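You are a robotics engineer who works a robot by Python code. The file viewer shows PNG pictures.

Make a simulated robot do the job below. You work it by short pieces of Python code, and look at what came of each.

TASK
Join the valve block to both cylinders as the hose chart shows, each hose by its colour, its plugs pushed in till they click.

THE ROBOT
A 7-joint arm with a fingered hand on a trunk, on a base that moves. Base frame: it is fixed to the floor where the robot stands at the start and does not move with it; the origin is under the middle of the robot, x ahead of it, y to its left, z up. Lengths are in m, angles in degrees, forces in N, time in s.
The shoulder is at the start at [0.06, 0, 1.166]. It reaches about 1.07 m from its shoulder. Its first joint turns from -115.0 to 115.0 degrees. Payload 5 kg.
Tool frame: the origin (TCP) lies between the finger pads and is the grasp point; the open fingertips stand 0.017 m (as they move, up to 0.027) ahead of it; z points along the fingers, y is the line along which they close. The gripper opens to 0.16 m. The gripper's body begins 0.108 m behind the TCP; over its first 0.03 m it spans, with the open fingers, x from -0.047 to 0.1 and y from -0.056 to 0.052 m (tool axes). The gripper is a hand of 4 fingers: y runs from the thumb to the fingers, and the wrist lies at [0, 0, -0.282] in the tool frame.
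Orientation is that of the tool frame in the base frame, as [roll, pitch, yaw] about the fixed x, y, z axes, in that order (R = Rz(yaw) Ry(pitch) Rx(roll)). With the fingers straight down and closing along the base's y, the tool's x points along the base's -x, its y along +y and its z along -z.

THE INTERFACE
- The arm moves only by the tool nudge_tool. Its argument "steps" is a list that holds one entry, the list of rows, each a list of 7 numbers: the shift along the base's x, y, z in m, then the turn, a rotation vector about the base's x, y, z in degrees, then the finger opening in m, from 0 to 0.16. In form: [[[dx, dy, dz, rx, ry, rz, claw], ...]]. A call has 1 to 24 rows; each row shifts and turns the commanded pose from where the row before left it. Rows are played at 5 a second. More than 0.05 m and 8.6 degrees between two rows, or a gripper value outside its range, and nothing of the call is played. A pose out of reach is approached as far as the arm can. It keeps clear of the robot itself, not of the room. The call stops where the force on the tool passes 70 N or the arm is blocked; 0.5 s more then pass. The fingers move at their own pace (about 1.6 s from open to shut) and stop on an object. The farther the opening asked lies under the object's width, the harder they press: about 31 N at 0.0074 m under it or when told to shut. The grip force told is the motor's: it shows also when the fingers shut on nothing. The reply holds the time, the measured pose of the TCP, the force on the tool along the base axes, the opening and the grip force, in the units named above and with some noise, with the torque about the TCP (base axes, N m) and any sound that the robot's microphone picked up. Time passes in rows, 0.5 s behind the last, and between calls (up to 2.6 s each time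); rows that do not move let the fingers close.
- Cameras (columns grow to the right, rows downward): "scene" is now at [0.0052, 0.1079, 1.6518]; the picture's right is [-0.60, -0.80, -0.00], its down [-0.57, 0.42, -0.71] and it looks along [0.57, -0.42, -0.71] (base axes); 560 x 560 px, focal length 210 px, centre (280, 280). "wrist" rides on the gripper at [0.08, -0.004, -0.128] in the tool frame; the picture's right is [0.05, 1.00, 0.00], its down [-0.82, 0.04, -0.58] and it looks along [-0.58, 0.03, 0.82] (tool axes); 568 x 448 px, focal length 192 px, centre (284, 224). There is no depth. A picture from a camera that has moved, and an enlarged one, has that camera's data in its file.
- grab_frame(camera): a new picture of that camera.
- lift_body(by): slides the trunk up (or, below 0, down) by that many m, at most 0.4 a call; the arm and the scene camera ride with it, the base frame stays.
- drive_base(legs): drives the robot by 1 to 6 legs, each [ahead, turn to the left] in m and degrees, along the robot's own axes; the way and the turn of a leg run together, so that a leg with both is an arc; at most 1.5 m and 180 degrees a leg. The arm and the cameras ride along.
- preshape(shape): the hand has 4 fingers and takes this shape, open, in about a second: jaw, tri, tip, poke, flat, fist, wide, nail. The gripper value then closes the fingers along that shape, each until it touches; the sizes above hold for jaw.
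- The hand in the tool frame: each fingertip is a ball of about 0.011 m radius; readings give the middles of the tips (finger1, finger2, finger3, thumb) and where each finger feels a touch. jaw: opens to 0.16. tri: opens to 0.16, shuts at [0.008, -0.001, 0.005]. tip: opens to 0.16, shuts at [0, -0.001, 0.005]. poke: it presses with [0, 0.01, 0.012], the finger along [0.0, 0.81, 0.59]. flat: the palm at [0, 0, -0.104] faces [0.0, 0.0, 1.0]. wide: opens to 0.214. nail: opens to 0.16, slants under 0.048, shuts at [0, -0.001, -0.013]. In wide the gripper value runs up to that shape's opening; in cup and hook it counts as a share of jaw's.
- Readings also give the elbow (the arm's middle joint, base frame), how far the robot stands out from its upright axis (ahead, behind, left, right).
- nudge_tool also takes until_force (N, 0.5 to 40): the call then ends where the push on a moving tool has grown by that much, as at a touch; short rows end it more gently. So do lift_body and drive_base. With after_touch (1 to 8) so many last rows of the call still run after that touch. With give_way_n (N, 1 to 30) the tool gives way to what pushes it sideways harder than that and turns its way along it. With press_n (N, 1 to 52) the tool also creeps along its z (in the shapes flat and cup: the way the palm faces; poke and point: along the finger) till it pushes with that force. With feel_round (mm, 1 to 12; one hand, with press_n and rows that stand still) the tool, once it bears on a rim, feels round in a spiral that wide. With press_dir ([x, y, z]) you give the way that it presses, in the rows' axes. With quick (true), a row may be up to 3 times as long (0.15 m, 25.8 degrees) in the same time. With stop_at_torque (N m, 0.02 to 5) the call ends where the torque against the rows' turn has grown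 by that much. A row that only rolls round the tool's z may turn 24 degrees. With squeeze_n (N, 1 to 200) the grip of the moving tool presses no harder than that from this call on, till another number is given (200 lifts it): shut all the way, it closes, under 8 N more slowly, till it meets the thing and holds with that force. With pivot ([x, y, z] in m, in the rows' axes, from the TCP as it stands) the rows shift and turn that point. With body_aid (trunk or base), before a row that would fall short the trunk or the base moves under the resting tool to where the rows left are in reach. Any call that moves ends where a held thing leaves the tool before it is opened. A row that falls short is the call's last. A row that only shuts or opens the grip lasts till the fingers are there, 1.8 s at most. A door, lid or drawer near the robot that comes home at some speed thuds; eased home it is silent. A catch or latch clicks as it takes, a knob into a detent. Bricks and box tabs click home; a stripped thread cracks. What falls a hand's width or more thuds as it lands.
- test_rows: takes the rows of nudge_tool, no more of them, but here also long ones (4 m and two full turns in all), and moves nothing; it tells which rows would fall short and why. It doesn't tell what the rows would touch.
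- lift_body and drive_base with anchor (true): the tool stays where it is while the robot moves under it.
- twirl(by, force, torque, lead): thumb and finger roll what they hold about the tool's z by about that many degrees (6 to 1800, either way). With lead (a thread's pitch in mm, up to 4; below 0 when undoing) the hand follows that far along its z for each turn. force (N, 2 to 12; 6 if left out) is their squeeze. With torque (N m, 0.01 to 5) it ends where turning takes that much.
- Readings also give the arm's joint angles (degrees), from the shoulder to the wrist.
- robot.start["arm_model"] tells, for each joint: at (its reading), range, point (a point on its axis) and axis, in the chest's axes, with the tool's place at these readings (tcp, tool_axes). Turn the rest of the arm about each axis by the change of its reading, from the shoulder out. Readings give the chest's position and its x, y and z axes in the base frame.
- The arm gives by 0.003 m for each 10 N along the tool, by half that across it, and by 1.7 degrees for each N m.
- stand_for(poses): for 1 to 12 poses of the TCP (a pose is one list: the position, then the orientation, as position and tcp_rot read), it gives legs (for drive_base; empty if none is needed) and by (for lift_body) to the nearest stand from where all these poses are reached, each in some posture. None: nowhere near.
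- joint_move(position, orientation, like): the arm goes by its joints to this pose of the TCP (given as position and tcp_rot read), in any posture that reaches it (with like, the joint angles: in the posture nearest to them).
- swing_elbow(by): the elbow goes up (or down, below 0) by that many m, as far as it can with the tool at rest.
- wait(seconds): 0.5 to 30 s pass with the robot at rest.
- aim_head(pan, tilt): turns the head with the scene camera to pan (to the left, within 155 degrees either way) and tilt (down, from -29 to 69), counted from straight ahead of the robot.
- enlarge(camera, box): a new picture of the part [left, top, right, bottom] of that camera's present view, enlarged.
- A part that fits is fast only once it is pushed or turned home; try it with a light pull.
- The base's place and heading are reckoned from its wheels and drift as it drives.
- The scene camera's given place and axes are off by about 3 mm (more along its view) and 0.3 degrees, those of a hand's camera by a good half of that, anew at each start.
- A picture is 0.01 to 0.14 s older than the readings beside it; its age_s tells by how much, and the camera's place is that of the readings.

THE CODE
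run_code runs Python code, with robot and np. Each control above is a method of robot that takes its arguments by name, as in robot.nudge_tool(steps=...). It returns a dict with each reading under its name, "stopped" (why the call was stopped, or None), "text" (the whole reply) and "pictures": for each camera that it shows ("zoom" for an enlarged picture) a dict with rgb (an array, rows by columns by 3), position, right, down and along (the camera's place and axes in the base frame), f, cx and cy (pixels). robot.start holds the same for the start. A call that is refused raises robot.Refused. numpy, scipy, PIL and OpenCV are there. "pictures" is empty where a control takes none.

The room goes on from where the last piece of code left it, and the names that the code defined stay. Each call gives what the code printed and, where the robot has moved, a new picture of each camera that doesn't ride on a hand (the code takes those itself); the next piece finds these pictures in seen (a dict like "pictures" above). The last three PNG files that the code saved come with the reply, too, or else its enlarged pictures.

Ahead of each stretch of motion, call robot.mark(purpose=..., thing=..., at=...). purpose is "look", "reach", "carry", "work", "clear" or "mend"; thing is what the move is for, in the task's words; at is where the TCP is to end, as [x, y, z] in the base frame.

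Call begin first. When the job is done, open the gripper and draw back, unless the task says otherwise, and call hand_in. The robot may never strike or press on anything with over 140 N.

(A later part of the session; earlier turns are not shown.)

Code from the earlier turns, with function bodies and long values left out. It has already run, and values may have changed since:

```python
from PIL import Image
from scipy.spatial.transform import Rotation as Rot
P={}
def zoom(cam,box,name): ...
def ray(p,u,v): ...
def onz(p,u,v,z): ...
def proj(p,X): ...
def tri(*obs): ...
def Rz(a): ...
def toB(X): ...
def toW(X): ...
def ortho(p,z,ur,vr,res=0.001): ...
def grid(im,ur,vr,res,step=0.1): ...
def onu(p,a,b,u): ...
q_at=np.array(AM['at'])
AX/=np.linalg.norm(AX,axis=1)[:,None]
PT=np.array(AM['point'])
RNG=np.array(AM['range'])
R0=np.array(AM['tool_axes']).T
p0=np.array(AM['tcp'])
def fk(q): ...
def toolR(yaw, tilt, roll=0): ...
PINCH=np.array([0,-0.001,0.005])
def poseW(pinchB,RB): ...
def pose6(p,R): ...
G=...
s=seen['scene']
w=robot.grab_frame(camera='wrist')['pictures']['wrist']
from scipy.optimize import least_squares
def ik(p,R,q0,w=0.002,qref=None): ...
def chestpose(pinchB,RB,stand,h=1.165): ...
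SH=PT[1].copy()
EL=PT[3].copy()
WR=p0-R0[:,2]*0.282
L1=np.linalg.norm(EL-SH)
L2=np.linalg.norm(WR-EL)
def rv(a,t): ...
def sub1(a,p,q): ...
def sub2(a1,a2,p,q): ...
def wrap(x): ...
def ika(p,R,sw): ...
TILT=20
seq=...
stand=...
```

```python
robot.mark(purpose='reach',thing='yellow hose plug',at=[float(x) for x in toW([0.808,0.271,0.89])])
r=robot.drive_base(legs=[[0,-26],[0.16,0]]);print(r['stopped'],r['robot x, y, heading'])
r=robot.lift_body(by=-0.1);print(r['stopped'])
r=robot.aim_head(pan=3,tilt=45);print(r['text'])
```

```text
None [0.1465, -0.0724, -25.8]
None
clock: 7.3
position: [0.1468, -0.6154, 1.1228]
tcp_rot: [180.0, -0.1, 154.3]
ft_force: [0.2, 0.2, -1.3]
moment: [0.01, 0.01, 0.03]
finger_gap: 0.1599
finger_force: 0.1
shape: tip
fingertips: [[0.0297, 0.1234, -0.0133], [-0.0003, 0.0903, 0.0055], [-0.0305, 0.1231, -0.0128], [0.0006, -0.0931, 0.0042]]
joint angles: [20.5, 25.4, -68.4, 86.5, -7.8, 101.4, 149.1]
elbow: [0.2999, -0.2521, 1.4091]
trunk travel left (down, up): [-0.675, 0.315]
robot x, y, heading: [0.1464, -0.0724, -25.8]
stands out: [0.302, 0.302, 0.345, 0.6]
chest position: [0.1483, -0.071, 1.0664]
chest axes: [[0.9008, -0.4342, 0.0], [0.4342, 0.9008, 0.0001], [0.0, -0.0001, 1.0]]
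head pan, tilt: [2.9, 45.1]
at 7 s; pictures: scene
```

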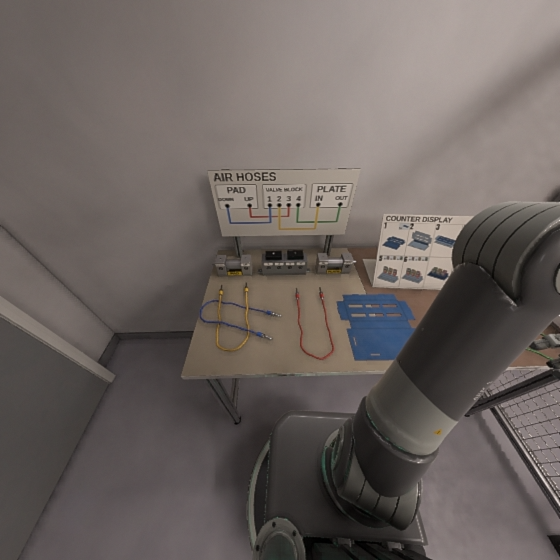

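```python
zoom('scene',[200,140,370,310],'ov')
zoom('scene',[195,240,285,330],'sL')
zoom('scene',[270,235,360,325],'sR')
w=robot.grab_frame(camera='wrist')['pictures']['wrist'];P['w1']=w
```

```text
at 7 s; pictures: ov.png, sL.png, sR.png
```

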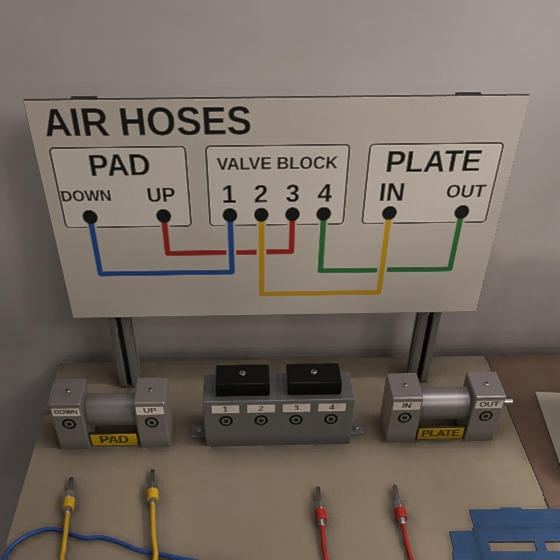

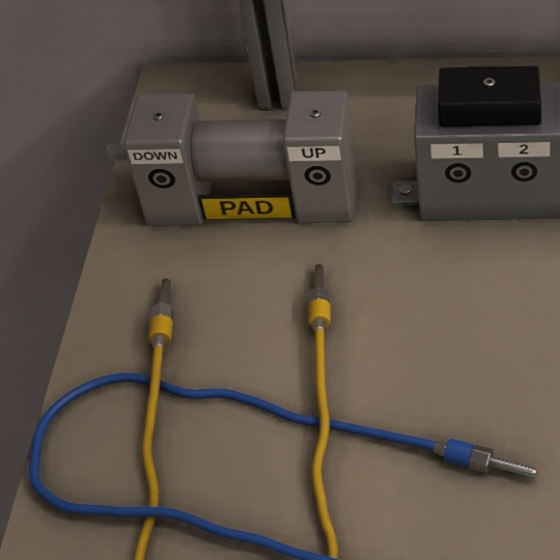

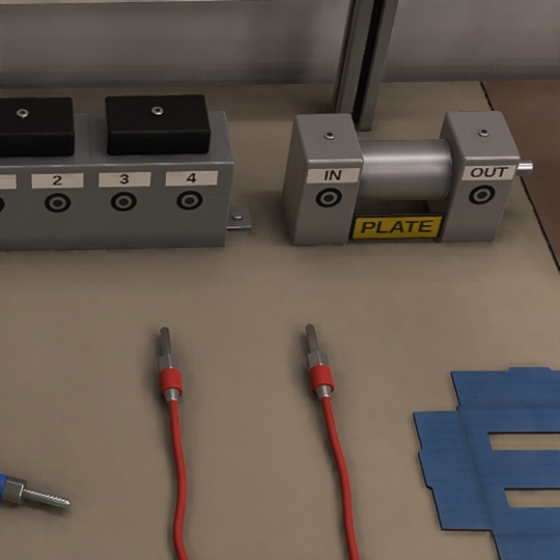

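```python
sL,sR=P['sL'],P['sR']
pp={'DOWN':(sL,161.5,178.5),'UP':(sL,317,175.5),'1':(sL,457.5,172.5),'2':(sL,524,171.5),'3':(sR,123.5,201),'4':(sR,189.5,200),'IN':(sR,329,197.5),'OUT':(sR,481.5,195)}
for k,(p,a,b) in pp.items(): print(k,toB(onz(p,a,b,0.925)))
pl={'yL':(sL,(161,328),(166,280)),'yR':(sL,(319.5,312),(319,265)),'bF':(sL,(459,453),(536,472)),'rL':(sR,(171,381),(165,328)),'rR':(sR,(321,379),(310,325))}
for k,(p,a,b) in pl.items():
    A=toB(onz(p,*a,0.886));B=toB(onz(p,*b,0.886));d=B-A;print(k,A,B,np.degrees(np.arctan2(d[1],d[0])).round(1),np.linalg.norm(d).round(4))
# chart corners assuming vertical plane
for u in (0.98,1.0,1.02): print(u,onu(P['ov'],74,317,u),onu(P['ov'],23,99,u))
print('post foot',toB(onz(sL,272,107,0.878)))
last=r
def chest(r): return np.array(r['chest position']),np.array(r['chest axes'])
print(chest(r))
c,Rc=chest(r)
q=np.array(r['joint angles']);p_,R_,_=fk(q)
print(c+Rc@p_,c+Rc.T@p_,r['position'])
```

```text
DOWN [0.9043 0.3808 0.925 ]
UP [0.9034 0.2701 0.925 ]
1 [0.9029 0.1697 0.925 ]
2 [0.9022 0.122  0.925 ]
3 [0.9022 0.0743 0.925 ]
4 [0.9015 0.0268 0.925 ]
IN [ 0.9005 -0.074   0.925 ]
OUT [ 0.8992 -0.1845  0.925 ]
yL [0.7962 0.3716 0.886 ] [0.8412 0.3753 0.886 ] 4.7 0.0451
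yR [0.8069 0.2655 0.886 ] [0.8519 0.2692 0.886 ] 4.8 0.0452
bF [0.6853 0.1699 0.886 ] [0.6693 0.1227 0.886 ] -108.7 0.0499
rL [0.7649 0.0509 0.886 ] [0.813  0.0505 0.886 ] -0.5 0.0481
rR [ 0.763  -0.0493  0.886 ] [ 0.8122 -0.0503  0.886 ] -1.2 0.0492
0.98 [0.98   0.363  1.0438] [0.98   0.3646 1.3082]
1.0 [1.     0.3686 1.0308] [1.     0.3702 1.302 ]
1.02 [1.02   0.3742 1.0177] [1.02   0.3759 1.2957]
post foot [1.0412 0.3227 0.878 ]
(array([ 0.1483, -0.071 ,  1.0664]), array([[ 0.9008, -0.4342,  0.    ],
       [ 0.4342,  0.9008,  0.0001],
       [ 0.    , -0.0001,  1.    ]]))
[ 0.5732 -0.4118  1.1238] [ 0.1464 -0.6157  1.1237] [0.1468, -0.6154, 1.1228]
at 7 s; pictures: none, as the robot has not moved
```

```python
YAW=-21.1
def measure_plug(p,a,b,z=0.886):
    A=toB(onz(p,*a,z));B=toB(onz(p,*b,z));d=B-A
    return A,float(np.degrees(np.arctan2(d[1],d[0]))),float(np.linalg.norm(d))
PORT={k:toB(onz(p,a,b,0.925)) for k,(p,a,b) in pp.items()};print(PORT)
PL={k:measure_plug(*v) for k,v in pl.items()};print(PL)
def solve(pinchB,RB,sw,branch=1,r=None):
    r=r or last;c,Rc=chest(r);p,R=poseW(np.array(pinchB),RB)
    return [q for q in ika(Rc@(p-c),Rc@R,sw) if q[5]*branch>0][0]
def fkB(q,r=None):
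    r=r or last;c,Rc=chest(r);p,R,pts=fk(q)
    return toB(c+Rc.T@p),Rz(-YAW)@Rc.T@R,[toB(c+Rc.T@x) for x in pts]
HP=np.array([[0,0,0.017],[0.03,0.135,-0.01],[-0.03,0.135,-0.01],[0,-0.106,0.01],[0.1,0,-0.12],[-0.06,0,-0.16]])
tgt=np.array([0.76,0.262,1.04]);RB=toolR(5,TILT,0)
q1=solve(tgt,RB,15);print(q1.round(1))
q0=np.array(last['joint angles'])
for t in np.linspace(0,1,13):
    p,R,pts=fkB(q0+(q1-q0)*t);H=p+HP@R.T
    print(round(t,2),p.round(3),'z',R[:,2].round(2),'maxu',H[:,0].max().round(3),'minz',H[:,2].min().round(3),'elbow',pts[3].round(2))
```

```text
{'DOWN': array([0.9016, 0.3871, 0.925 ]), 'UP': array([0.9015, 0.2765, 0.925 ]), '1': array([0.9017, 0.176 , 0.925 ]), '2': array([0.9014, 0.1283, 0.925 ]), '3': array([0.9017, 0.0806, 0.925 ]), '4': array([0.9013, 0.0331, 0.925 ]), 'IN': array([ 0.901 , -0.0677,  0.925 ]), 'OUT': array([ 0.9004, -0.1782,  0.925 ])}
{'yL': (array([0.7936, 0.3771, 0.886 ]), 5.137091088386569, 0.045139072475647884), 'yR': (array([0.805 , 0.2711, 0.886 ]), 5.1767057278573425, 0.045219230753621), 'bF': (array([0.6841, 0.1747, 0.886 ]), -108.31219392172838, 0.04985960874946127), 'rL': (array([0.7645, 0.0563, 0.886 ]), -0.1205877000002536, 0.04813160682973454), 'rR': (array([ 0.7633, -0.0439,  0.886 ]), -0.8095308994959173, 0.04920391401594239)}
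[-23.9  21.4  22.2  98.3 -40.8  55.6 -55.5]
0.0 [ 0.358 -0.522  1.124] z [-0.  0. -1.] maxu 0.418 minz 1.107 elbow [ 0.37 -0.13  1.41]
0.08 [ 0.424 -0.503  1.098] z [-0.05  0.01 -1.  ] maxu 0.486 minz 1.081 elbow [ 0.38 -0.12  1.41]
0.17 [ 0.489 -0.475  1.075] z [-0.09 -0.   -1.  ] maxu 0.574 minz 1.057 elbow [ 0.39 -0.1   1.41]
0.25 [ 0.553 -0.437  1.054] z [-0.12 -0.03 -0.99] maxu 0.656 minz 1.031 elbow [ 0.4  -0.09  1.41]
0.33 [ 0.613 -0.39   1.036] z [-0.13 -0.08 -0.99] maxu 0.706 minz 1.01 elbow [ 0.4  -0.08  1.41]
0.42 [ 0.67  -0.331  1.02 ] z [-0.12 -0.12 -0.98] maxu 0.768 minz 0.992 elbow [ 0.41 -0.06  1.41]
0.5 [ 0.719 -0.262  1.007] z [-0.09 -0.17 -0.98] maxu 0.829 minz 0.979 elbow [ 0.41 -0.04  1.41]
0.58 [ 0.76  -0.183  0.997] z [-0.03 -0.2  -0.98] maxu 0.852 minz 0.971 elbow [ 0.41 -0.03  1.41]
0.67 [ 0.79  -0.094  0.99 ] z [ 0.05 -0.21 -0.98] maxu 0.921 minz 0.965 elbow [ 0.41 -0.01  1.41]
0.75 [0.805 0.003 0.987] z [ 0.13 -0.19 -0.97] maxu 0.938 minz 0.964 elbow [0.41 0.01 1.41]
0.83 [0.805 0.105 0.987] z [ 0.21 -0.15 -0.97] maxu 0.93 minz 0.967 elbow [0.4  0.02 1.41]
0.92 [0.785 0.21  0.991] z [ 0.29 -0.07 -0.96] maxu 0.867 minz 0.975 elbow [0.39 0.04 1.41]
1.0 [0.746 0.314 0.999] z [ 0.34  0.03 -0.94] maxu 0.759 minz 0.983 elbow [0.38 0.05 1.41]
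at 7 s; pictures: none, as the robot has not moved
```

```python
def solve(pinchB,RB,sw,branch=1,r=None):
    r=r or last;c,Rc=chest(r);p,R=poseW(np.array(pinchB),RB)
    q=[q for q in ika(Rc@(p-c),Rc@R,sw) if q[5]*branch>0][0]
    q,e1,e2=ik(Rc@(p-c),Rc@R,q);assert e1<1e-3
    return q
tgt=np.array([0.72,0.262,1.08]);RB=toolR(5,TILT,0)
q1=solve(tgt,RB,15);print(q1.round(1))
for t in np.linspace(0,1,13):
    p,R,pts=fkB(q0+(q1-q0)*t);H=p+HP@R.T
    print(round(t,2),p.round(3),'z',R[:,2].round(2),'maxu',H[:,0].max().round(3),'minz',H[:,2].min().round(3),'elbow',pts[3].round(2))
for k,pn,R in [('yR',(0.805,0.271,0.89),toolR(5,TILT)),('IN',(0.88,-0.068,0.925),toolR(0,TILT,13)),('rR',(0.763,-0.044,0.89),toolR(0,TILT)),('bF',(0.684,0.175,0.89),toolR(-108,TILT))]:
    print(k,[solve(pn,R,sw).round(0).astype(int).tolist() for sw in (-15,0,15,30)])
```

```text
[-15.6   9.7  26.2 100.5 -35.2  63.9 -67.8]
0.0 [ 0.358 -0.522  1.124] z [-0.  0. -1.] maxu 0.418 minz 1.107 elbow [ 0.37 -0.13  1.41]
0.08 [ 0.423 -0.5    1.102] z [-0.02  0.02 -1.  ] maxu 0.481 minz 1.085 elbow [ 0.37 -0.12  1.41]
0.17 [ 0.486 -0.47   1.084] z [-0.04  0.02 -1.  ] maxu 0.573 minz 1.067 elbow [ 0.38 -0.1   1.41]
0.25 [ 0.547 -0.429  1.069] z [-0.06  0.01 -1.  ] maxu 0.652 minz 1.052 elbow [ 0.38 -0.09  1.42]
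0.33 [ 0.604 -0.38   1.058] z [-0.06 -0.01 -1.  ] maxu 0.699 minz 1.041 elbow [ 0.38 -0.08  1.42]
0.42 [ 0.656 -0.321  1.051] z [-0.05 -0.04 -1.  ] maxu 0.746 minz 1.034 elbow [ 0.38 -0.06  1.42]
0.5 [ 0.7   -0.254  1.047] z [-0.03 -0.07 -1.  ] maxu 0.803 minz 1.029 elbow [ 0.37 -0.05  1.42]
0.58 [ 0.735 -0.179  1.046] z [ 0.01 -0.09 -1.  ] maxu 0.826 minz 1.027 elbow [ 0.37 -0.04  1.43]
0.67 [ 0.76  -0.097  1.048] z [ 0.07 -0.1  -0.99] maxu 0.89 minz 1.026 elbow [ 0.36 -0.02  1.43]
0.75 [ 0.772 -0.01   1.054] z [ 0.13 -0.1  -0.99] maxu 0.904 minz 1.03 elbow [ 0.35 -0.01  1.43]
0.83 [0.77  0.081 1.062] z [ 0.21 -0.08 -0.98] maxu 0.895 minz 1.038 elbow [ 0.34 -0.    1.44]
0.92 [0.752 0.173 1.072] z [ 0.28 -0.04 -0.96] maxu 0.833 minz 1.053 elbow [0.33 0.01 1.44]
1.0 [0.718 0.263 1.085] z [ 0.34  0.03 -0.94] maxu 0.731 minz 1.069 elbow [0.32 0.02 1.44]
yR [[-59, 34, -31, 99, 6, 39, -87], [-40, 31, -7, 99, -19, 38, -68], [-20, 32, 20, 99, -44, 42, -51], [-3, 38, 43, 99, -65, 51, -41]]
IN [[-18, 33, -33, 96, 34, 55, -146], [0, 30, -9, 96, 19, 48, -134], [20, 31, 18, 96, 0, 44, -117], [39, 37, 44, 96, -27, 44, -98]]
rR [[-41, 23, -46, 121, 32, 32, -136], [-11, 17, -11, 121, 5, 26, -110], [28, 20, 33, 121, -31, 28, -79], [51, 30, 62, 121, -63, 38, -59]]
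bF [[-58, 35, -31, 97, -19, 78, 19], [-41, 32, -9, 97, -32, 78, 30], [-23, 33, 15, 97, -46, 82, 39], [-7, 37, 38, 97, -60, 88, 46]]
at 7 s; pictures: none, as the robot has not moved
```

```python
def brief(r):
    print({k:r[k] for k in ['stopped','clock','finger_gap','finger_force','joint angles'] if k in r})
    p,R=cur(r);print(' pinchB',p.round(4),'F_B',toB(r['ft_force']).round(1),'M_B',toB(r['moment']).round(2),'ytr',ytr(R).round(1))
    extra=[l for l in r['text'].split('\n') if not any(l.startswith(k) for k in ['clock','position','tcp_rot','ft_force','moment','finger_gap','finger_force','shape','joint angles','elbow','trunk','robot x','stands out','chest','head pan'])]
    print(' ',extra)
def cur(r=None):
    r=r or last;R=Rot.from_euler('xyz',r['tcp_rot'],degrees=True).as_matrix()
    return toB(np.array(r['position'])+R@PINCH),Rz(-YAW)@R
def ytr(R):
    a=Rot.from_matrix(R@np.diag([-1.,1,-1])).as_euler('ZXY',degrees=True);return np.array([a[0],-a[2],a[1]])
def wrist(name,save=True):
    p=robot.grab_frame(camera='wrist')['pictures']['wrist'];P[name]=p
    if save: Image.fromarray(p['rgb']).resize((1136,896),Image.LANCZOS).save(name+'.png')
    return p
def zoomat(cam,XB,half,name,ref=None):
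    ref=ref or robot.grab_frame(camera=cam)['pictures'][cam]
    c=proj(ref,toW(XB));asp=448/568 if cam=='wrist' else 1
    box=[int(round(c[0]-half)),int(round(c[1]-half*asp)),int(round(c[0]+half)),int(round(c[1]+half*asp))]
    return zoom(cam,box,name)
p,R=poseW(tgt,RB);p6=pose6(p,R)
robot.mark(purpose='reach',thing='yellow hose plug',at=[float(x) for x in toW([0.805,0.271,0.894])])
last=robot.joint_move(position=p6[:3],orientation=p6[3:],like=[float(x) for x in q1]);brief(last)
w=wrist('w2')
zoomat('wrist',[0.83,0.271,0.9],48,'w2z',w)
```

```text
{'stopped': None, 'clock': 13.7, 'finger_gap': 0.1599, 'finger_force': 0.0, 'joint angles': [-19.1, 9.6, 22.3, 100.4, -34.5, 64.1, -68.4]}
 pinchB [0.7189 0.2622 1.0798] F_B [-0.7 -0.3 -0.3] M_B [-0.02  0.02  0.02] ytr [ 5.  19.9 -0.1]
  ['fingertips: [[0.0297, 0.1234, -0.0133], [-0.0003, 0.0903, 0.0055], [-0.0305, 0.1231, -0.0128], [0.0006, -0.0931, 0.0042]]']
at 14 s; pictures: scene, w2.png, w2z.png
```

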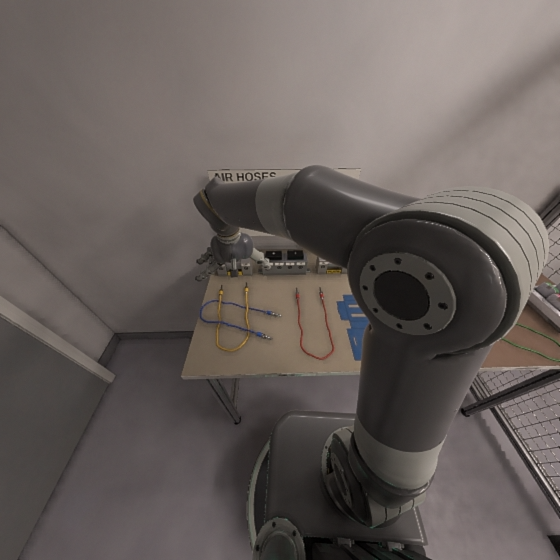

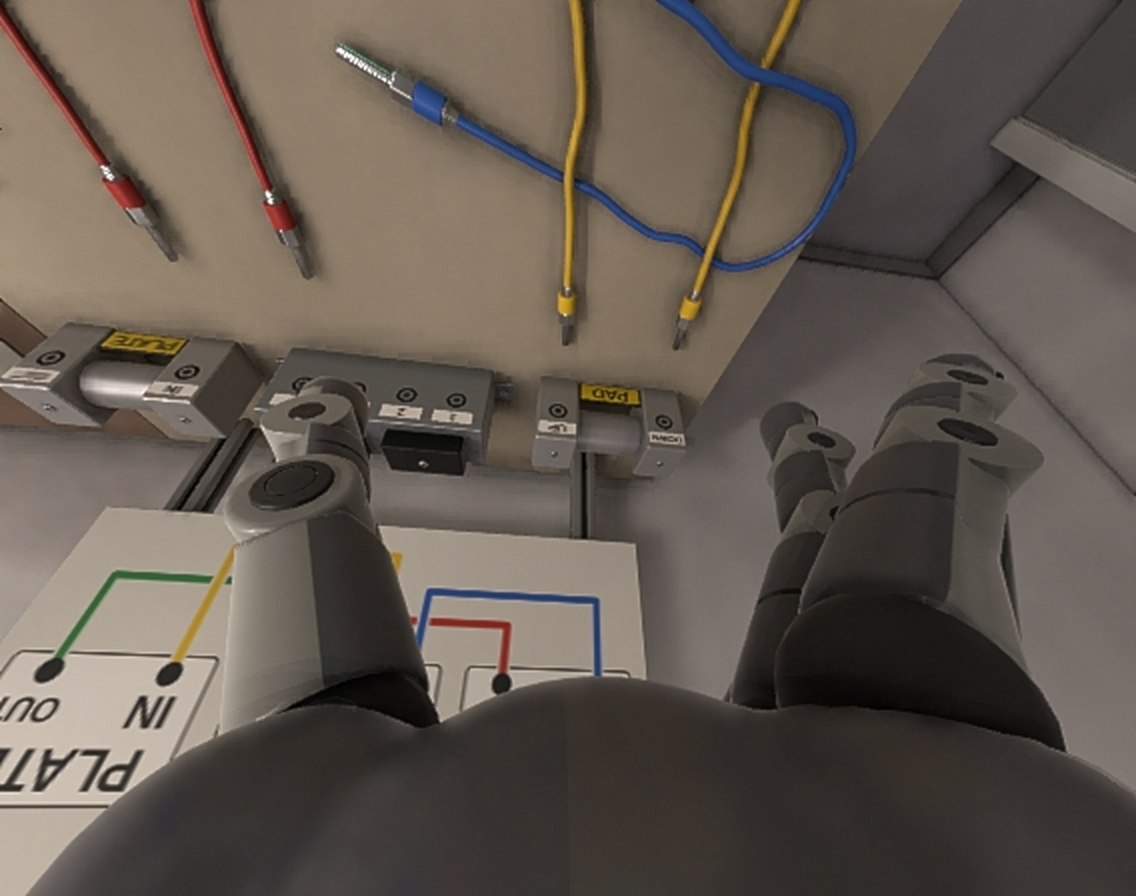

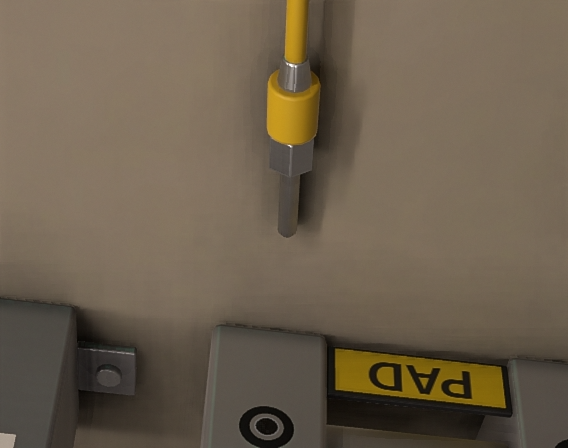

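```python
zoom('wrist',[255,170,350,245],'w2a')
zoom('wrist',[160,165,255,240],'w2b')
zoom('wrist',[10,150,130,245],'w2c')
```

```text
at 14 s; pictures: w2a.png, w2b.png, w2c.png
```

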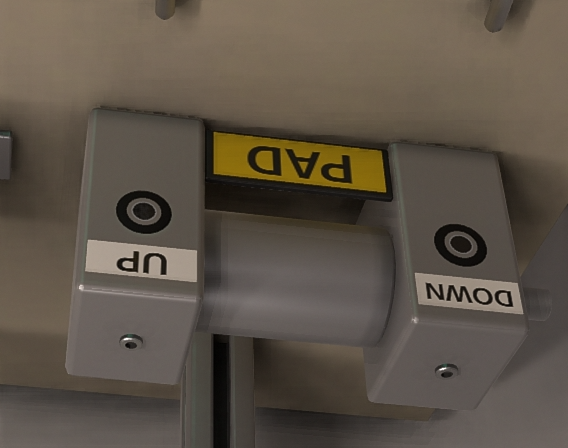

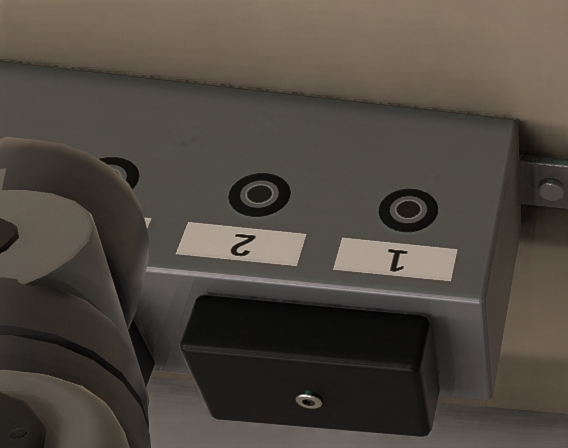

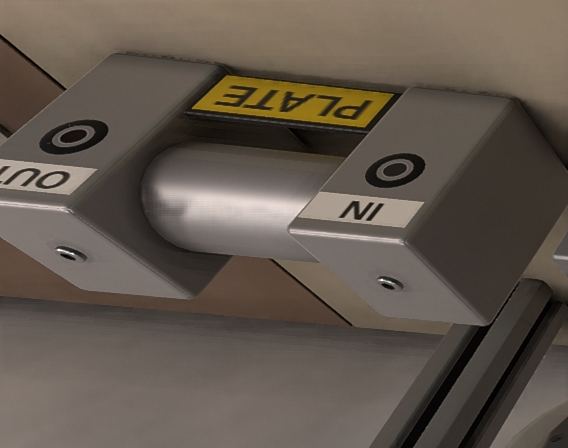

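```python
zoom('wrist',[155,10,250,85],'w2d')
zoom('wrist',[40,70,170,172],'w2e')
zoom('scene',[250,300,290,340],'s2b')
```

```text
at 14 s; pictures: w2d.png, w2e.png, s2b.png
```

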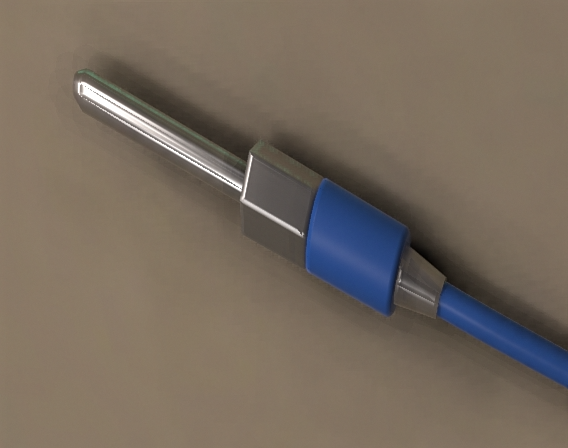

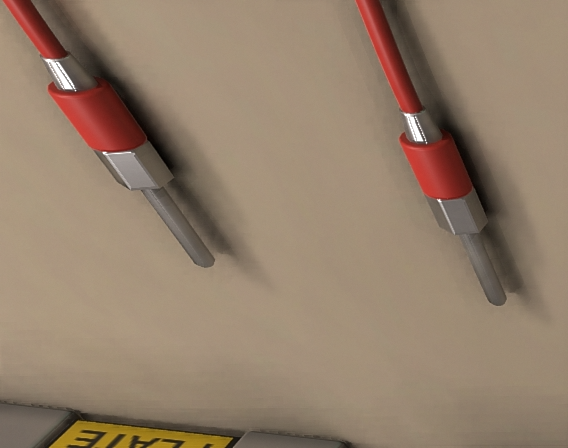

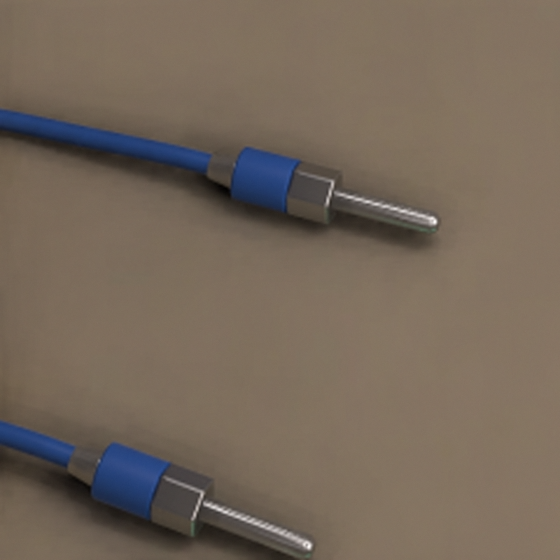

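```python
from scipy import ndimage as ndi
def ring(p,u,v,rad):
    g=p['rgb'].astype(float).mean(2);H,W=g.shape
    yy,xx=np.mgrid[:H,:W];m=(xx+.5-u)**2+(yy+.5-v)**2<rad**2
    lo=np.percentile(g[m],5);hi=np.percentile(g[m],65);th=(lo+hi)/2
    b=ndi.binary_fill_holes((g<th)&m);lab,n=ndi.label(b);k=lab[int(v),int(u)]
    b=lab==k
    return float(xx[b].mean()+.5),float(yy[b].mean()+.5),int(b.sum())
ww={'UP':('w2a',144,212,40),'DOWN':('w2a',461,245,40),'1':('w2b',408,210,42),'2':('w2b',260,194,42),'IN':('w2c',396,170,42),'OUT':('w2c',73,136,46)}
OBS={k:[] for k in PORT}
for k,(p,a,b) in pp.items():
    c=ring(p,a,b,19);OBS[k].append((p,c[0],c[1]));print(k,np.round(c,1))
for k,(n,a,b,rad) in ww.items():
    c=ring(P[n],a,b,rad);OBS[k].append((P[n],c[0],c[1]));X,e=tri(*OBS[k]);print(k,np.round(c,1),toB(X),e)
d=P['w2d'];s2=P['s2b']
for k,a,b in [('tip',(76,82),(440,225)),('hexfront',(252,182),(334,199)),('sleevefront',(313,222),(293,188)),('sleeveback',(402,272),(238,173)),('tail',(442,298),(209,164))]:
    X,e=tri((d,*a),(s2,*b));print(k,toB(X),e,toB(onz(d,*a,0.886)))
print('width',np.linalg.norm(onz(d,365,203,0.886)-onz(d,346,293,0.886)))
print('table z at cap foot',onu(P['w2a'],150,113,0.901),onu(P['w2b'],300,93,0.901))
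```

```text
DOWN [161.8 178.6 399. ]
UP [317.6 175.6 397. ]
1 [458.2 173.  396. ]
2 [524.3 171.7 389. ]
3 [123.7 201.6 390. ]
4 [189.6 200.4 394. ]
IN [328.9 197.7 390. ]
OUT [481.9 194.8 387. ]
UP [ 143.9  212.3 1869. ] [0.8856 0.2728 0.9369] [0.0017, 0.0017]
DOWN [ 460.6  245.4 1715. ] [0.9162 0.3925 0.9104] [0.0012, 0.0012]
1 [ 408.4  210.5 2022. ] [0.8901 0.1749 0.9329] [0.0015, 0.0015]
2 [ 259.7  194.9 2117. ] [0.891  0.1282 0.9321] [0.0015, 0.0015]
IN [ 395.4  170.6 1546. ] [ 0.8926 -0.0654  0.9304] [0.0015, 0.0015]
OUT [  74.1  137.1 1694. ] [ 0.8926 -0.1754  0.9302] [0.0015, 0.0015]
tip [0.6627 0.1271 0.8922] [0.0006, 0.0006] [0.6636 0.125  0.886 ]
hexfront [0.6715 0.1555 0.8933] [0.0004, 0.0004] [0.6731 0.1534 0.886 ]
sleevefront [0.6751 0.1662 0.8942] [0.0001, 0.0001] [0.6774 0.1638 0.886 ]
sleeveback [0.6805 0.1815 0.8939] [0.0003, 0.0003] [0.6826 0.1799 0.886 ]
tail [0.683  0.1893 0.8952] [0.0, 0.0] [0.6856 0.1874 0.886 ]
width 0.015558734066023334
table z at cap foot [0.901  0.2743 0.874 ] [0.901  0.125  0.8725]
at 14 s; pictures: none, as the robot has not moved
```

```python
from scipy.spatial.transform import Slerp, RotationSpline
from scipy.interpolate import PchipInterpolator, CubicSpline
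def plan(wps,start=None,claw0=None,vmax=0.035,wmax=7.0,nmin=2,ease=True):
    # wps: list of (pinchB,RB,claw); returns rows
    p0_,R0_=start if start is not None else cur()
    c0=CLAW if claw0 is None else claw0
    ps=[p0_]+[np.array(w[0],float) for w in wps];Rs=[R0_]+[w[1] for w in wps];cs=[c0]+[w[2] for w in wps]
    d=[max(np.linalg.norm(ps[i+1]-ps[i])/vmax,np.degrees(Rot.from_matrix(Rs[i+1]@Rs[i].T).magnitude())/wmax,0.3) for i in range(len(wps))]
    t=np.r_[0,np.cumsum(d)]
    fp=PchipInterpolator(t,np.array(ps));fr=Slerp(t,Rot.from_matrix(np.array(Rs)))
    n=max(nmin,int(np.ceil(t[-1]+(1.5 if ease else 0))))
    while True:
        v=np.ones(n)
        if ease and n>=4: v[0]=0.45;v[1]=0.85;v[-1]=0.35;v[-2]=0.75
        s_=np.r_[0,np.cumsum(v)]/v.sum()*t[-1];s_[-1]=t[-1]
        Q=[poseW(fp(x),fr(x).as_matrix()) for x in s_]
        rows=[]
        for i in range(n):
            dp=Q[i+1][0]-Q[i][0];dr=np.degrees(Rot.from_matrix(Q[i+1][1]@Q[i][1].T).as_rotvec())
            rows.append([float(x) for x in np.r_[dp,dr,np.interp(s_[i+1],t,cs)]])
        a=np.array(rows)
        if np.linalg.norm(a[:,:3],axis=1).max()<0.049 and np.linalg.norm(a[:,3:6],axis=1).max()<8.5: return rows
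        n+=1
CLAW=0.16
LOG=[]
def go(wps,start=None,vmax=0.035,wmax=7.0,nmin=2,hold=0,test=True,ease=True,**kw):
    global last,CLAW,CMD
    rows=plan(wps,start=start,vmax=vmax,wmax=wmax,nmin=nmin,ease=ease)
    rows+= [[0,0,0,0,0,0,rows[-1][6]]]*hold
    assert len(rows)<=24,len(rows)
    if test:
        t=robot.test_rows(steps=[rows])['text']
        if 'short' in t and 'no row' not in t.lower() and 'none' not in t.lower(): print('TEST:',t);raise RuntimeError('test')
    last=robot.nudge_tool(steps=[rows],**kw);CLAW=rows[-1][6];CMD=(np.array(wps[-1][0],float),wps[-1][1]);LOG.append(last)
    print(len(rows),'rows');brief(last);return last
A,yw,L=measure_plug(P['w2z'],(293,106),(288,236));print(A,yw,L)
rows=plan([((0.797,0.2705,0.935),toolR(5,TILT),0.042)])
print(np.array(rows));print(robot.test_rows(steps=[rows]))
```

```text
[0.7985 0.2685 0.886 ] 5.666864964566487 0.048074748881997656
[[ 0.0063 -0.0017 -0.0121  0.0052 -0.0102  0.0028  0.1502]
 [ 0.0119 -0.0032 -0.0228  0.0099 -0.0192  0.0054  0.1316]
 [ 0.0141 -0.0038 -0.0268  0.0116 -0.0226  0.0063  0.1097]
 [ 0.0141 -0.0038 -0.0268  0.0116 -0.0226  0.0063  0.0879]
 [ 0.0141 -0.0038 -0.0268  0.0116 -0.0226  0.0063  0.066 ]
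 [ 0.0105 -0.0028 -0.0201  0.0087 -0.017   0.0047  0.0496]
 [ 0.0049 -0.0013 -0.0094  0.0041 -0.0079  0.0022  0.042 ]]
{'stopped': None, 'text': 'every row is in reach\nfingertips at the last pose, as now bent (base frame): [[0.843, 0.093, 0.942], [0.867, 0.052, 0.934], [0.897, 0.078, 0.963], [0.816, -0.123, 0.936]]', 'every row is in reach': '', 'fingertips at the last pose, as now bent (base frame)': [[0.843, 0.093, 0.942], [0.867, 0.052, 0.934], [0.897, 0.078, 0.963], [0.816, -0.123, 0.936]], 'pictures': {}}
at 14 s; pictures: scene
```

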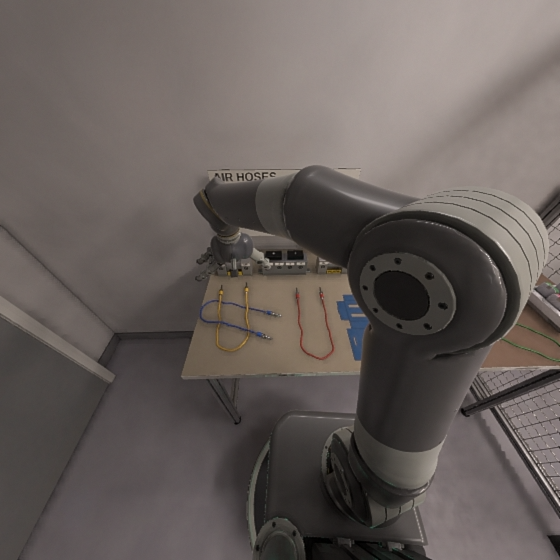

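```python
def go(wps,start=None,vmax=0.035,wmax=7.0,nmin=2,hold=0,test=True,ease=True,**kw):
    global last,CLAW,CMD
    rows=plan(wps,start=start,vmax=vmax,wmax=wmax,nmin=nmin,ease=ease)
    rows+= [[0,0,0,0,0,0,rows[-1][6]]]*hold
    assert len(rows)<=24,len(rows)
    if test:
        t=robot.test_rows(steps=[rows])['text']
        if 'every row is in reach' not in t: print('TEST:',t);raise RuntimeError('test')
    last=robot.nudge_tool(steps=[rows],**kw);CLAW=rows[-1][6];CMD=(np.array(wps[-1][0],float),wps[-1][1]);LOG.append(last)
    print(len(rows),'rows');brief(last);return last
go([((0.790,0.268,0.935),toolR(5.5,TILT),0.042)])
w=wrist('w3')
zoomat('wrist',[0.81,0.269,0.886],55,'w3z',w)
zoomat('wrist',[0.897,0.273,0.925],48,'w3p',w)
```

```text
7 rows
{'stopped': None, 'clock': 15.5, 'finger_gap': 0.0799, 'finger_force': 0.2, 'joint angles': [-18.0, 26.5, 21.6, 100.1, -40.6, 46.6, -56.8]}
 pinchB [0.7905 0.2669 0.9368] F_B [ 0.3 -0.1  0.2] M_B [ 0.   -0.01  0.04] ytr [ 5.8 19.9  0.2]
  ['fingertips: [[0.0303, 0.1196, -0.0104], [-0.0003, 0.0424, 0.006], [-0.0299, 0.119, -0.0103], [0.0, -0.0592, 0.0045]]', "joints allow a turn about the tool's z of: [330.0, -130.0]"]
at 16 s; pictures: scene, w3.png, w3z.png, w3p.png
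```

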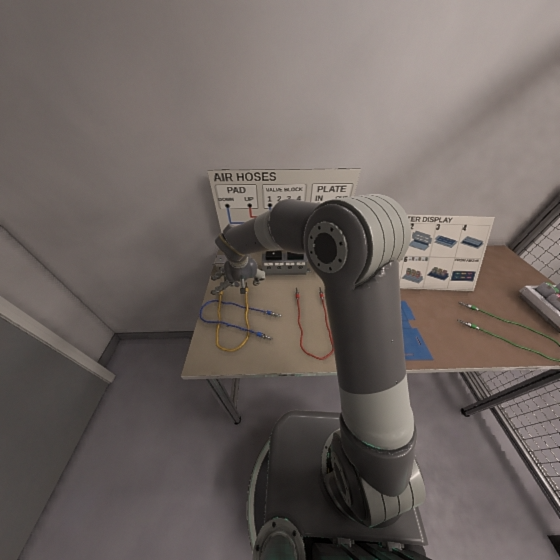

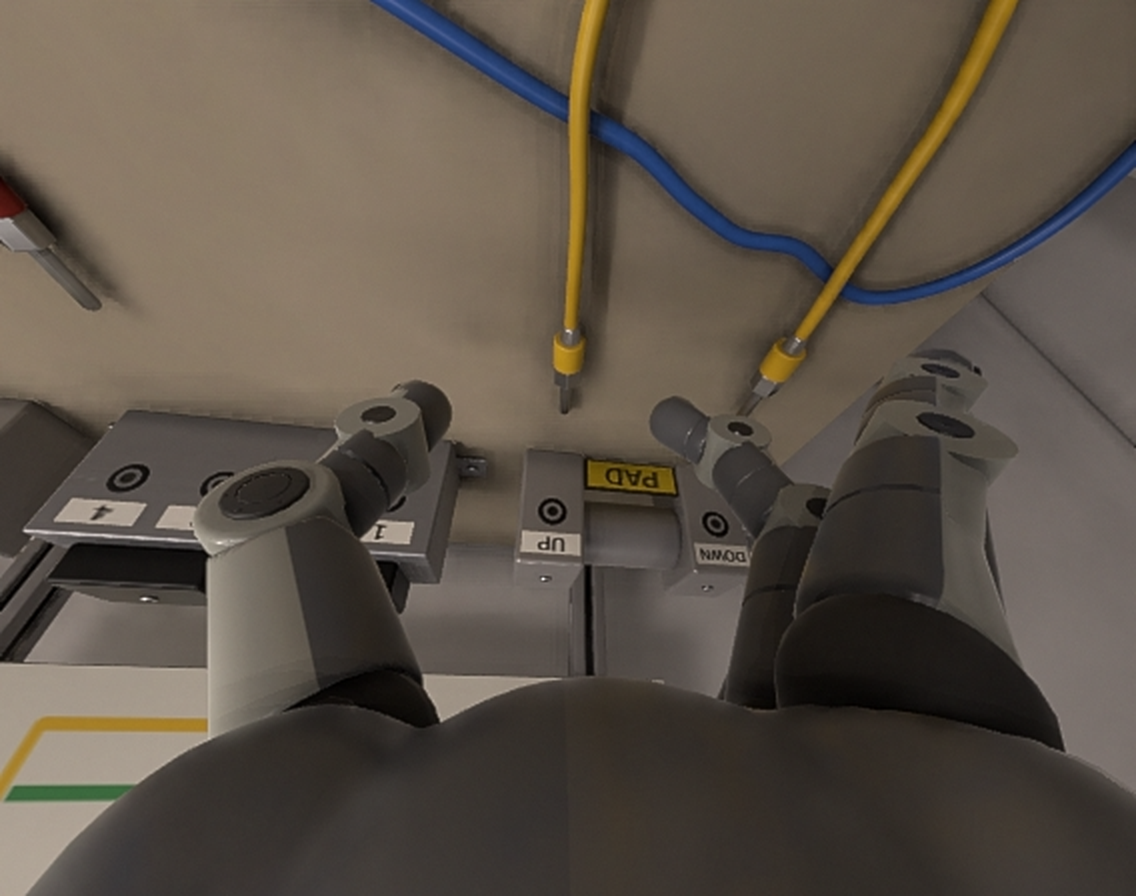

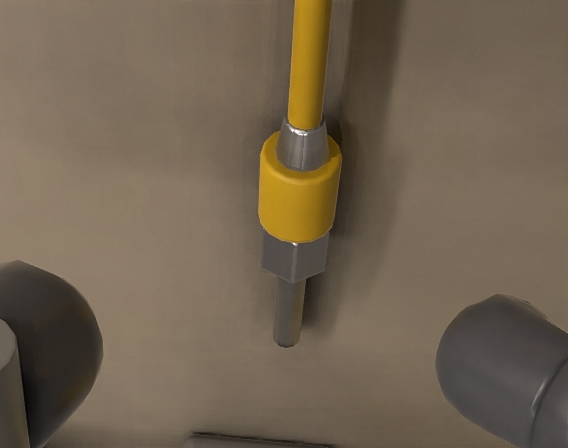

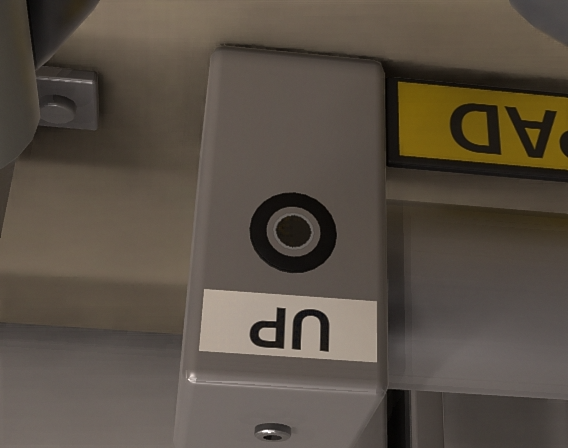

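```python
r=robot.grab_frame(camera='wrist');print(r['text']);w=r['pictures']['wrist'];P['w3']=w
print(w['position'],P['w3z']['position'],w['along'],P['w3z']['along'])
Image.fromarray(w['rgb']).resize((1136,896),Image.LANCZOS).save('w3.png')
zoomat('wrist',[0.81,0.269,0.886],55,'w3z',w)
zoomat('wrist',[0.897,0.273,0.925],48,'w3p',w)
```

```text
taken
[ 0.7169 -0.0065  1.0338] [ 0.7169 -0.0065  1.0338] [ 0.7996 -0.1874 -0.5706] [ 0.7996 -0.1874 -0.5706]
at 16 s; pictures: w3.png, w3z.png, w3p.png
```

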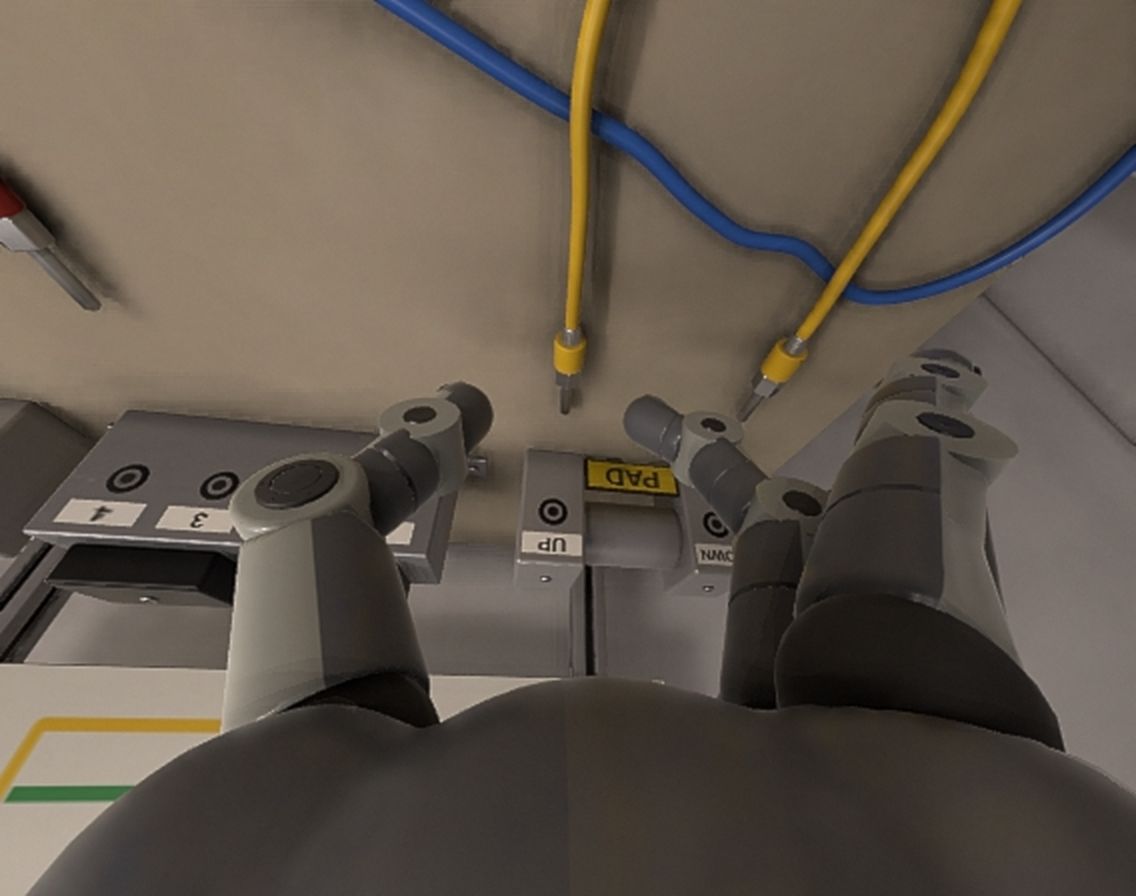

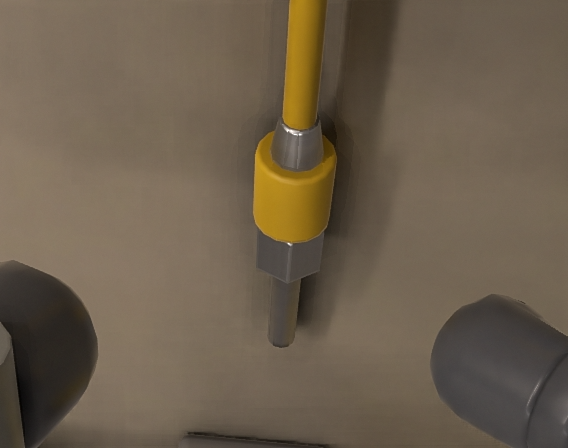

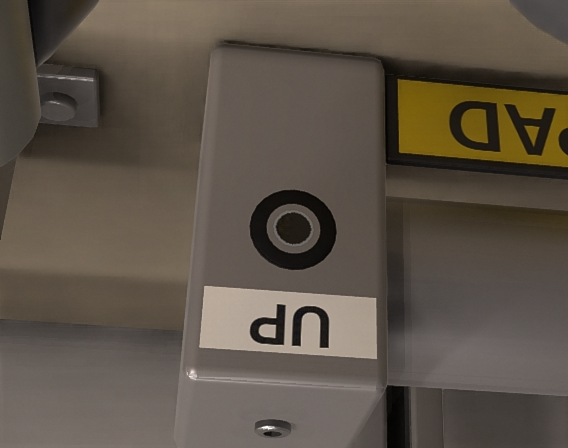

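```python
c=ring(P['w3p'],293,229,60);print(c)
OBS['UP'].append((P['w3p'],c[0],c[1]))
X,e=tri(*OBS['UP'][1:]);print('UP',toB(X),e)
for k,a,b in [('screw',(130.5,341),(272,427)),('footL',(93,109),(220,44)),('footR',(205,117),(382,61)),('labelTL',(85,272),(198.5,348)),('labelBR',(198,247),(376,298))]:
    X,e=tri((P['w2a'],*a),(P['w3p'],*b));print(k,toB(X),e)
for k,a,b in [('tip',(288,237),(281,348)),('tail',(295.5,68),(300.5,131)),('sleeve',(293,106),(295,185)),('hexridge',(291,175.5),(288,280))]:
    X,e=tri((P['w2z'],*a),(P['w3z'],*b));print(k,toB(X),e)
zoom('wrist',[0,85,80,165],'w3r')
zoom('wrist',[40,205,135,280],'w3v')
zoom('wrist',[355,150,425,215],'w3y')
```

```text
(293.1864328988434, 229.8256838626767, 5447)
UP [0.8927 0.2735 0.9287] [0.0006, 0.0006]
screw [0.9194 0.2733 0.9628] [0.0006, 0.0006]
footL [0.896  0.2542 0.8803] [0.0009, 0.0009]
footR [0.888  0.2928 0.8861] [0.0001, 0.0001]
labelTL [0.8932 0.2556 0.9557] [0.0006, 0.0006]
labelBR [0.8889 0.2911 0.9443] [0.0003, 0.0003]
tip [0.8431 0.2733 0.8902] [0.0004, 0.0004]
tail [0.7831 0.2679 0.8907] [0.0007, 0.0007]
sleeve [0.7943 0.2687 0.8918] [0.0006, 0.0006]
hexridge [0.8149 0.2707 0.8961] [0.0004, 0.0004]
at 16 s; pictures: w3r.png, w3v.png, w3y.png
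```

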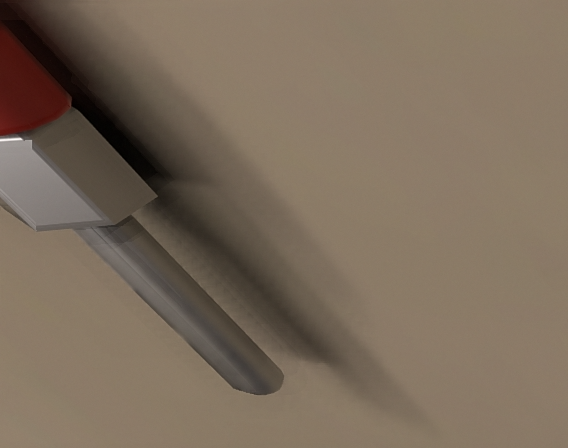

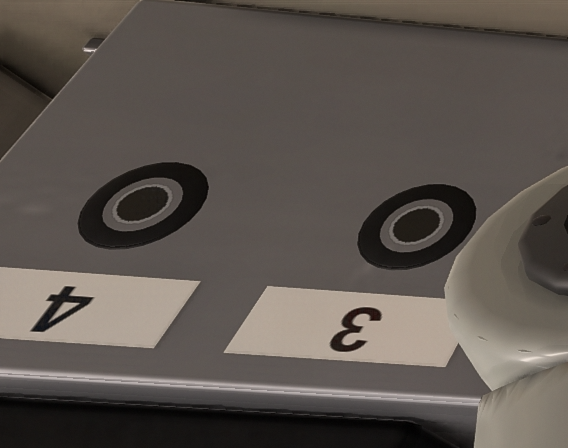

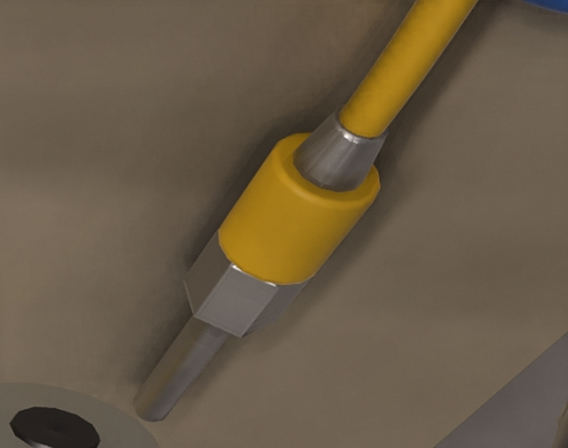

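```python
def rawrows(dBs,claw):
    return [[float(x) for x in toW(d)]+[0,0,0,claw] for d in dBs]
pC,RC=CMD
d=np.array([0.7945,0.2690,0.900])-pC
rows=rawrows([d*0.3,d*0.3,d*0.25,d*0.15]+[[0,0,-0.0012]]*10,0.034)
last=robot.nudge_tool(steps=[rows],until_force=2.5);CLAW=0.034;brief(last)
robot.grab_frame(camera='wrist');w=wrist('w4',False)
zoomat('wrist',[0.805,0.269,0.89],60,'w4z',w)
```

```text
{'stopped': "stopped in row 10: the force on the tool changed by as much as was asked; the commanded pose now lies on the row's line, as far along as the tool got", 'clock': 19.1, 'finger_gap': 0.0348, 'finger_force': 0.0, 'joint angles': [-19.6, 30.1, 19.7, 100.9, -42.5, 41.7, -52.3]}
 pinchB [0.7959 0.269  0.8953] F_B [-0.8  0.   1.2] M_B [-0.03 -0.   -0.04] ytr [ 5.8 19.9  0.2]
  ['fingertips: [[0.0301, 0.1242, -0.014], [0.0001, 0.0277, 0.0062], [-0.0303, 0.1243, -0.0141], [-0.0001, -0.0297, 0.004]]', 'touch: [-, -, -, [0.0084, -0.0338, 0.0187]]', "joints allow a turn about the tool's z of: [310.0, -130.0]", "stopped in row 10: the force on the tool changed by as much as was asked; the commanded pose now lies on the row's line, as far along as the tool got"]
at 19 s; pictures: scene, w4z.png
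```

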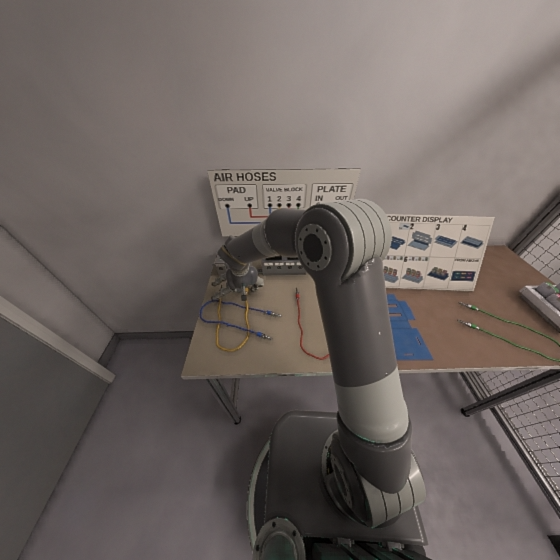

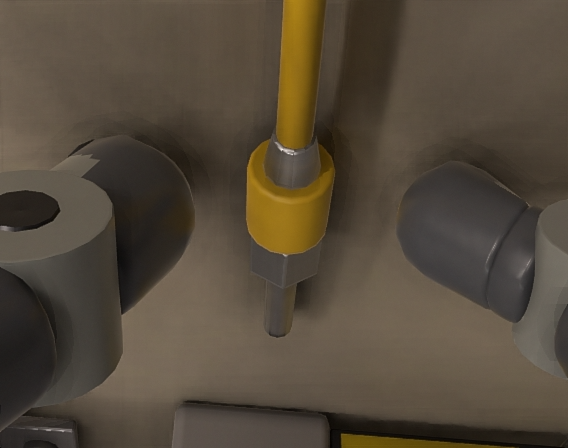

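```python
rows=rawrows([[-0.0005,0.001,0.0003]],0.028)+rawrows([[0,0,0]],0.0)+rawrows([[0,0,0]],0.0)
last=robot.nudge_tool(steps=[rows]);CLAW=0.0;brief(last)
robot.grab_frame(camera='wrist');w=wrist('w5',False)
zoomat('wrist',[0.805,0.269,0.89],55,'w5z',w)
zoomat('scene',[0.80,0.28,0.91],30,'s5z')
```

```text
{'stopped': 'stopped in row 3: the held thing left the tool; the commanded pose is now the measured one', 'clock': 20.6, 'finger_gap': 0.0151, 'finger_force': 4.9, 'joint angles': [-19.5, 30.0, 19.8, 100.7, -42.3, 42.0, -52.6]}
 pinchB [0.7954 0.2708 0.8976] F_B [-0.8 -0.6  0.2] M_B [-0.03  0.01  0.01] ytr [ 5.8 19.9  0.2]
  ['mean force: [-1.0, -0.86, 4.98]', 'fingertips: [[0.0301, 0.1194, -0.0098], [0.0004, 0.0106, 0.0039], [-0.0297, 0.1185, -0.0102], [-0.0006, -0.0177, 0.0016]]', 'touch: [-, [0.0018, 0.0029, 0.0092], -, [0.0029, -0.0094, 0.0095]]', "joints allow a turn about the tool's z of: [310.0, -130.0]", 'stopped in row 3: the held thing left the tool; the commanded pose is now the measured one']
at 21 s; pictures: scene, w5z.png, s5z.png
```

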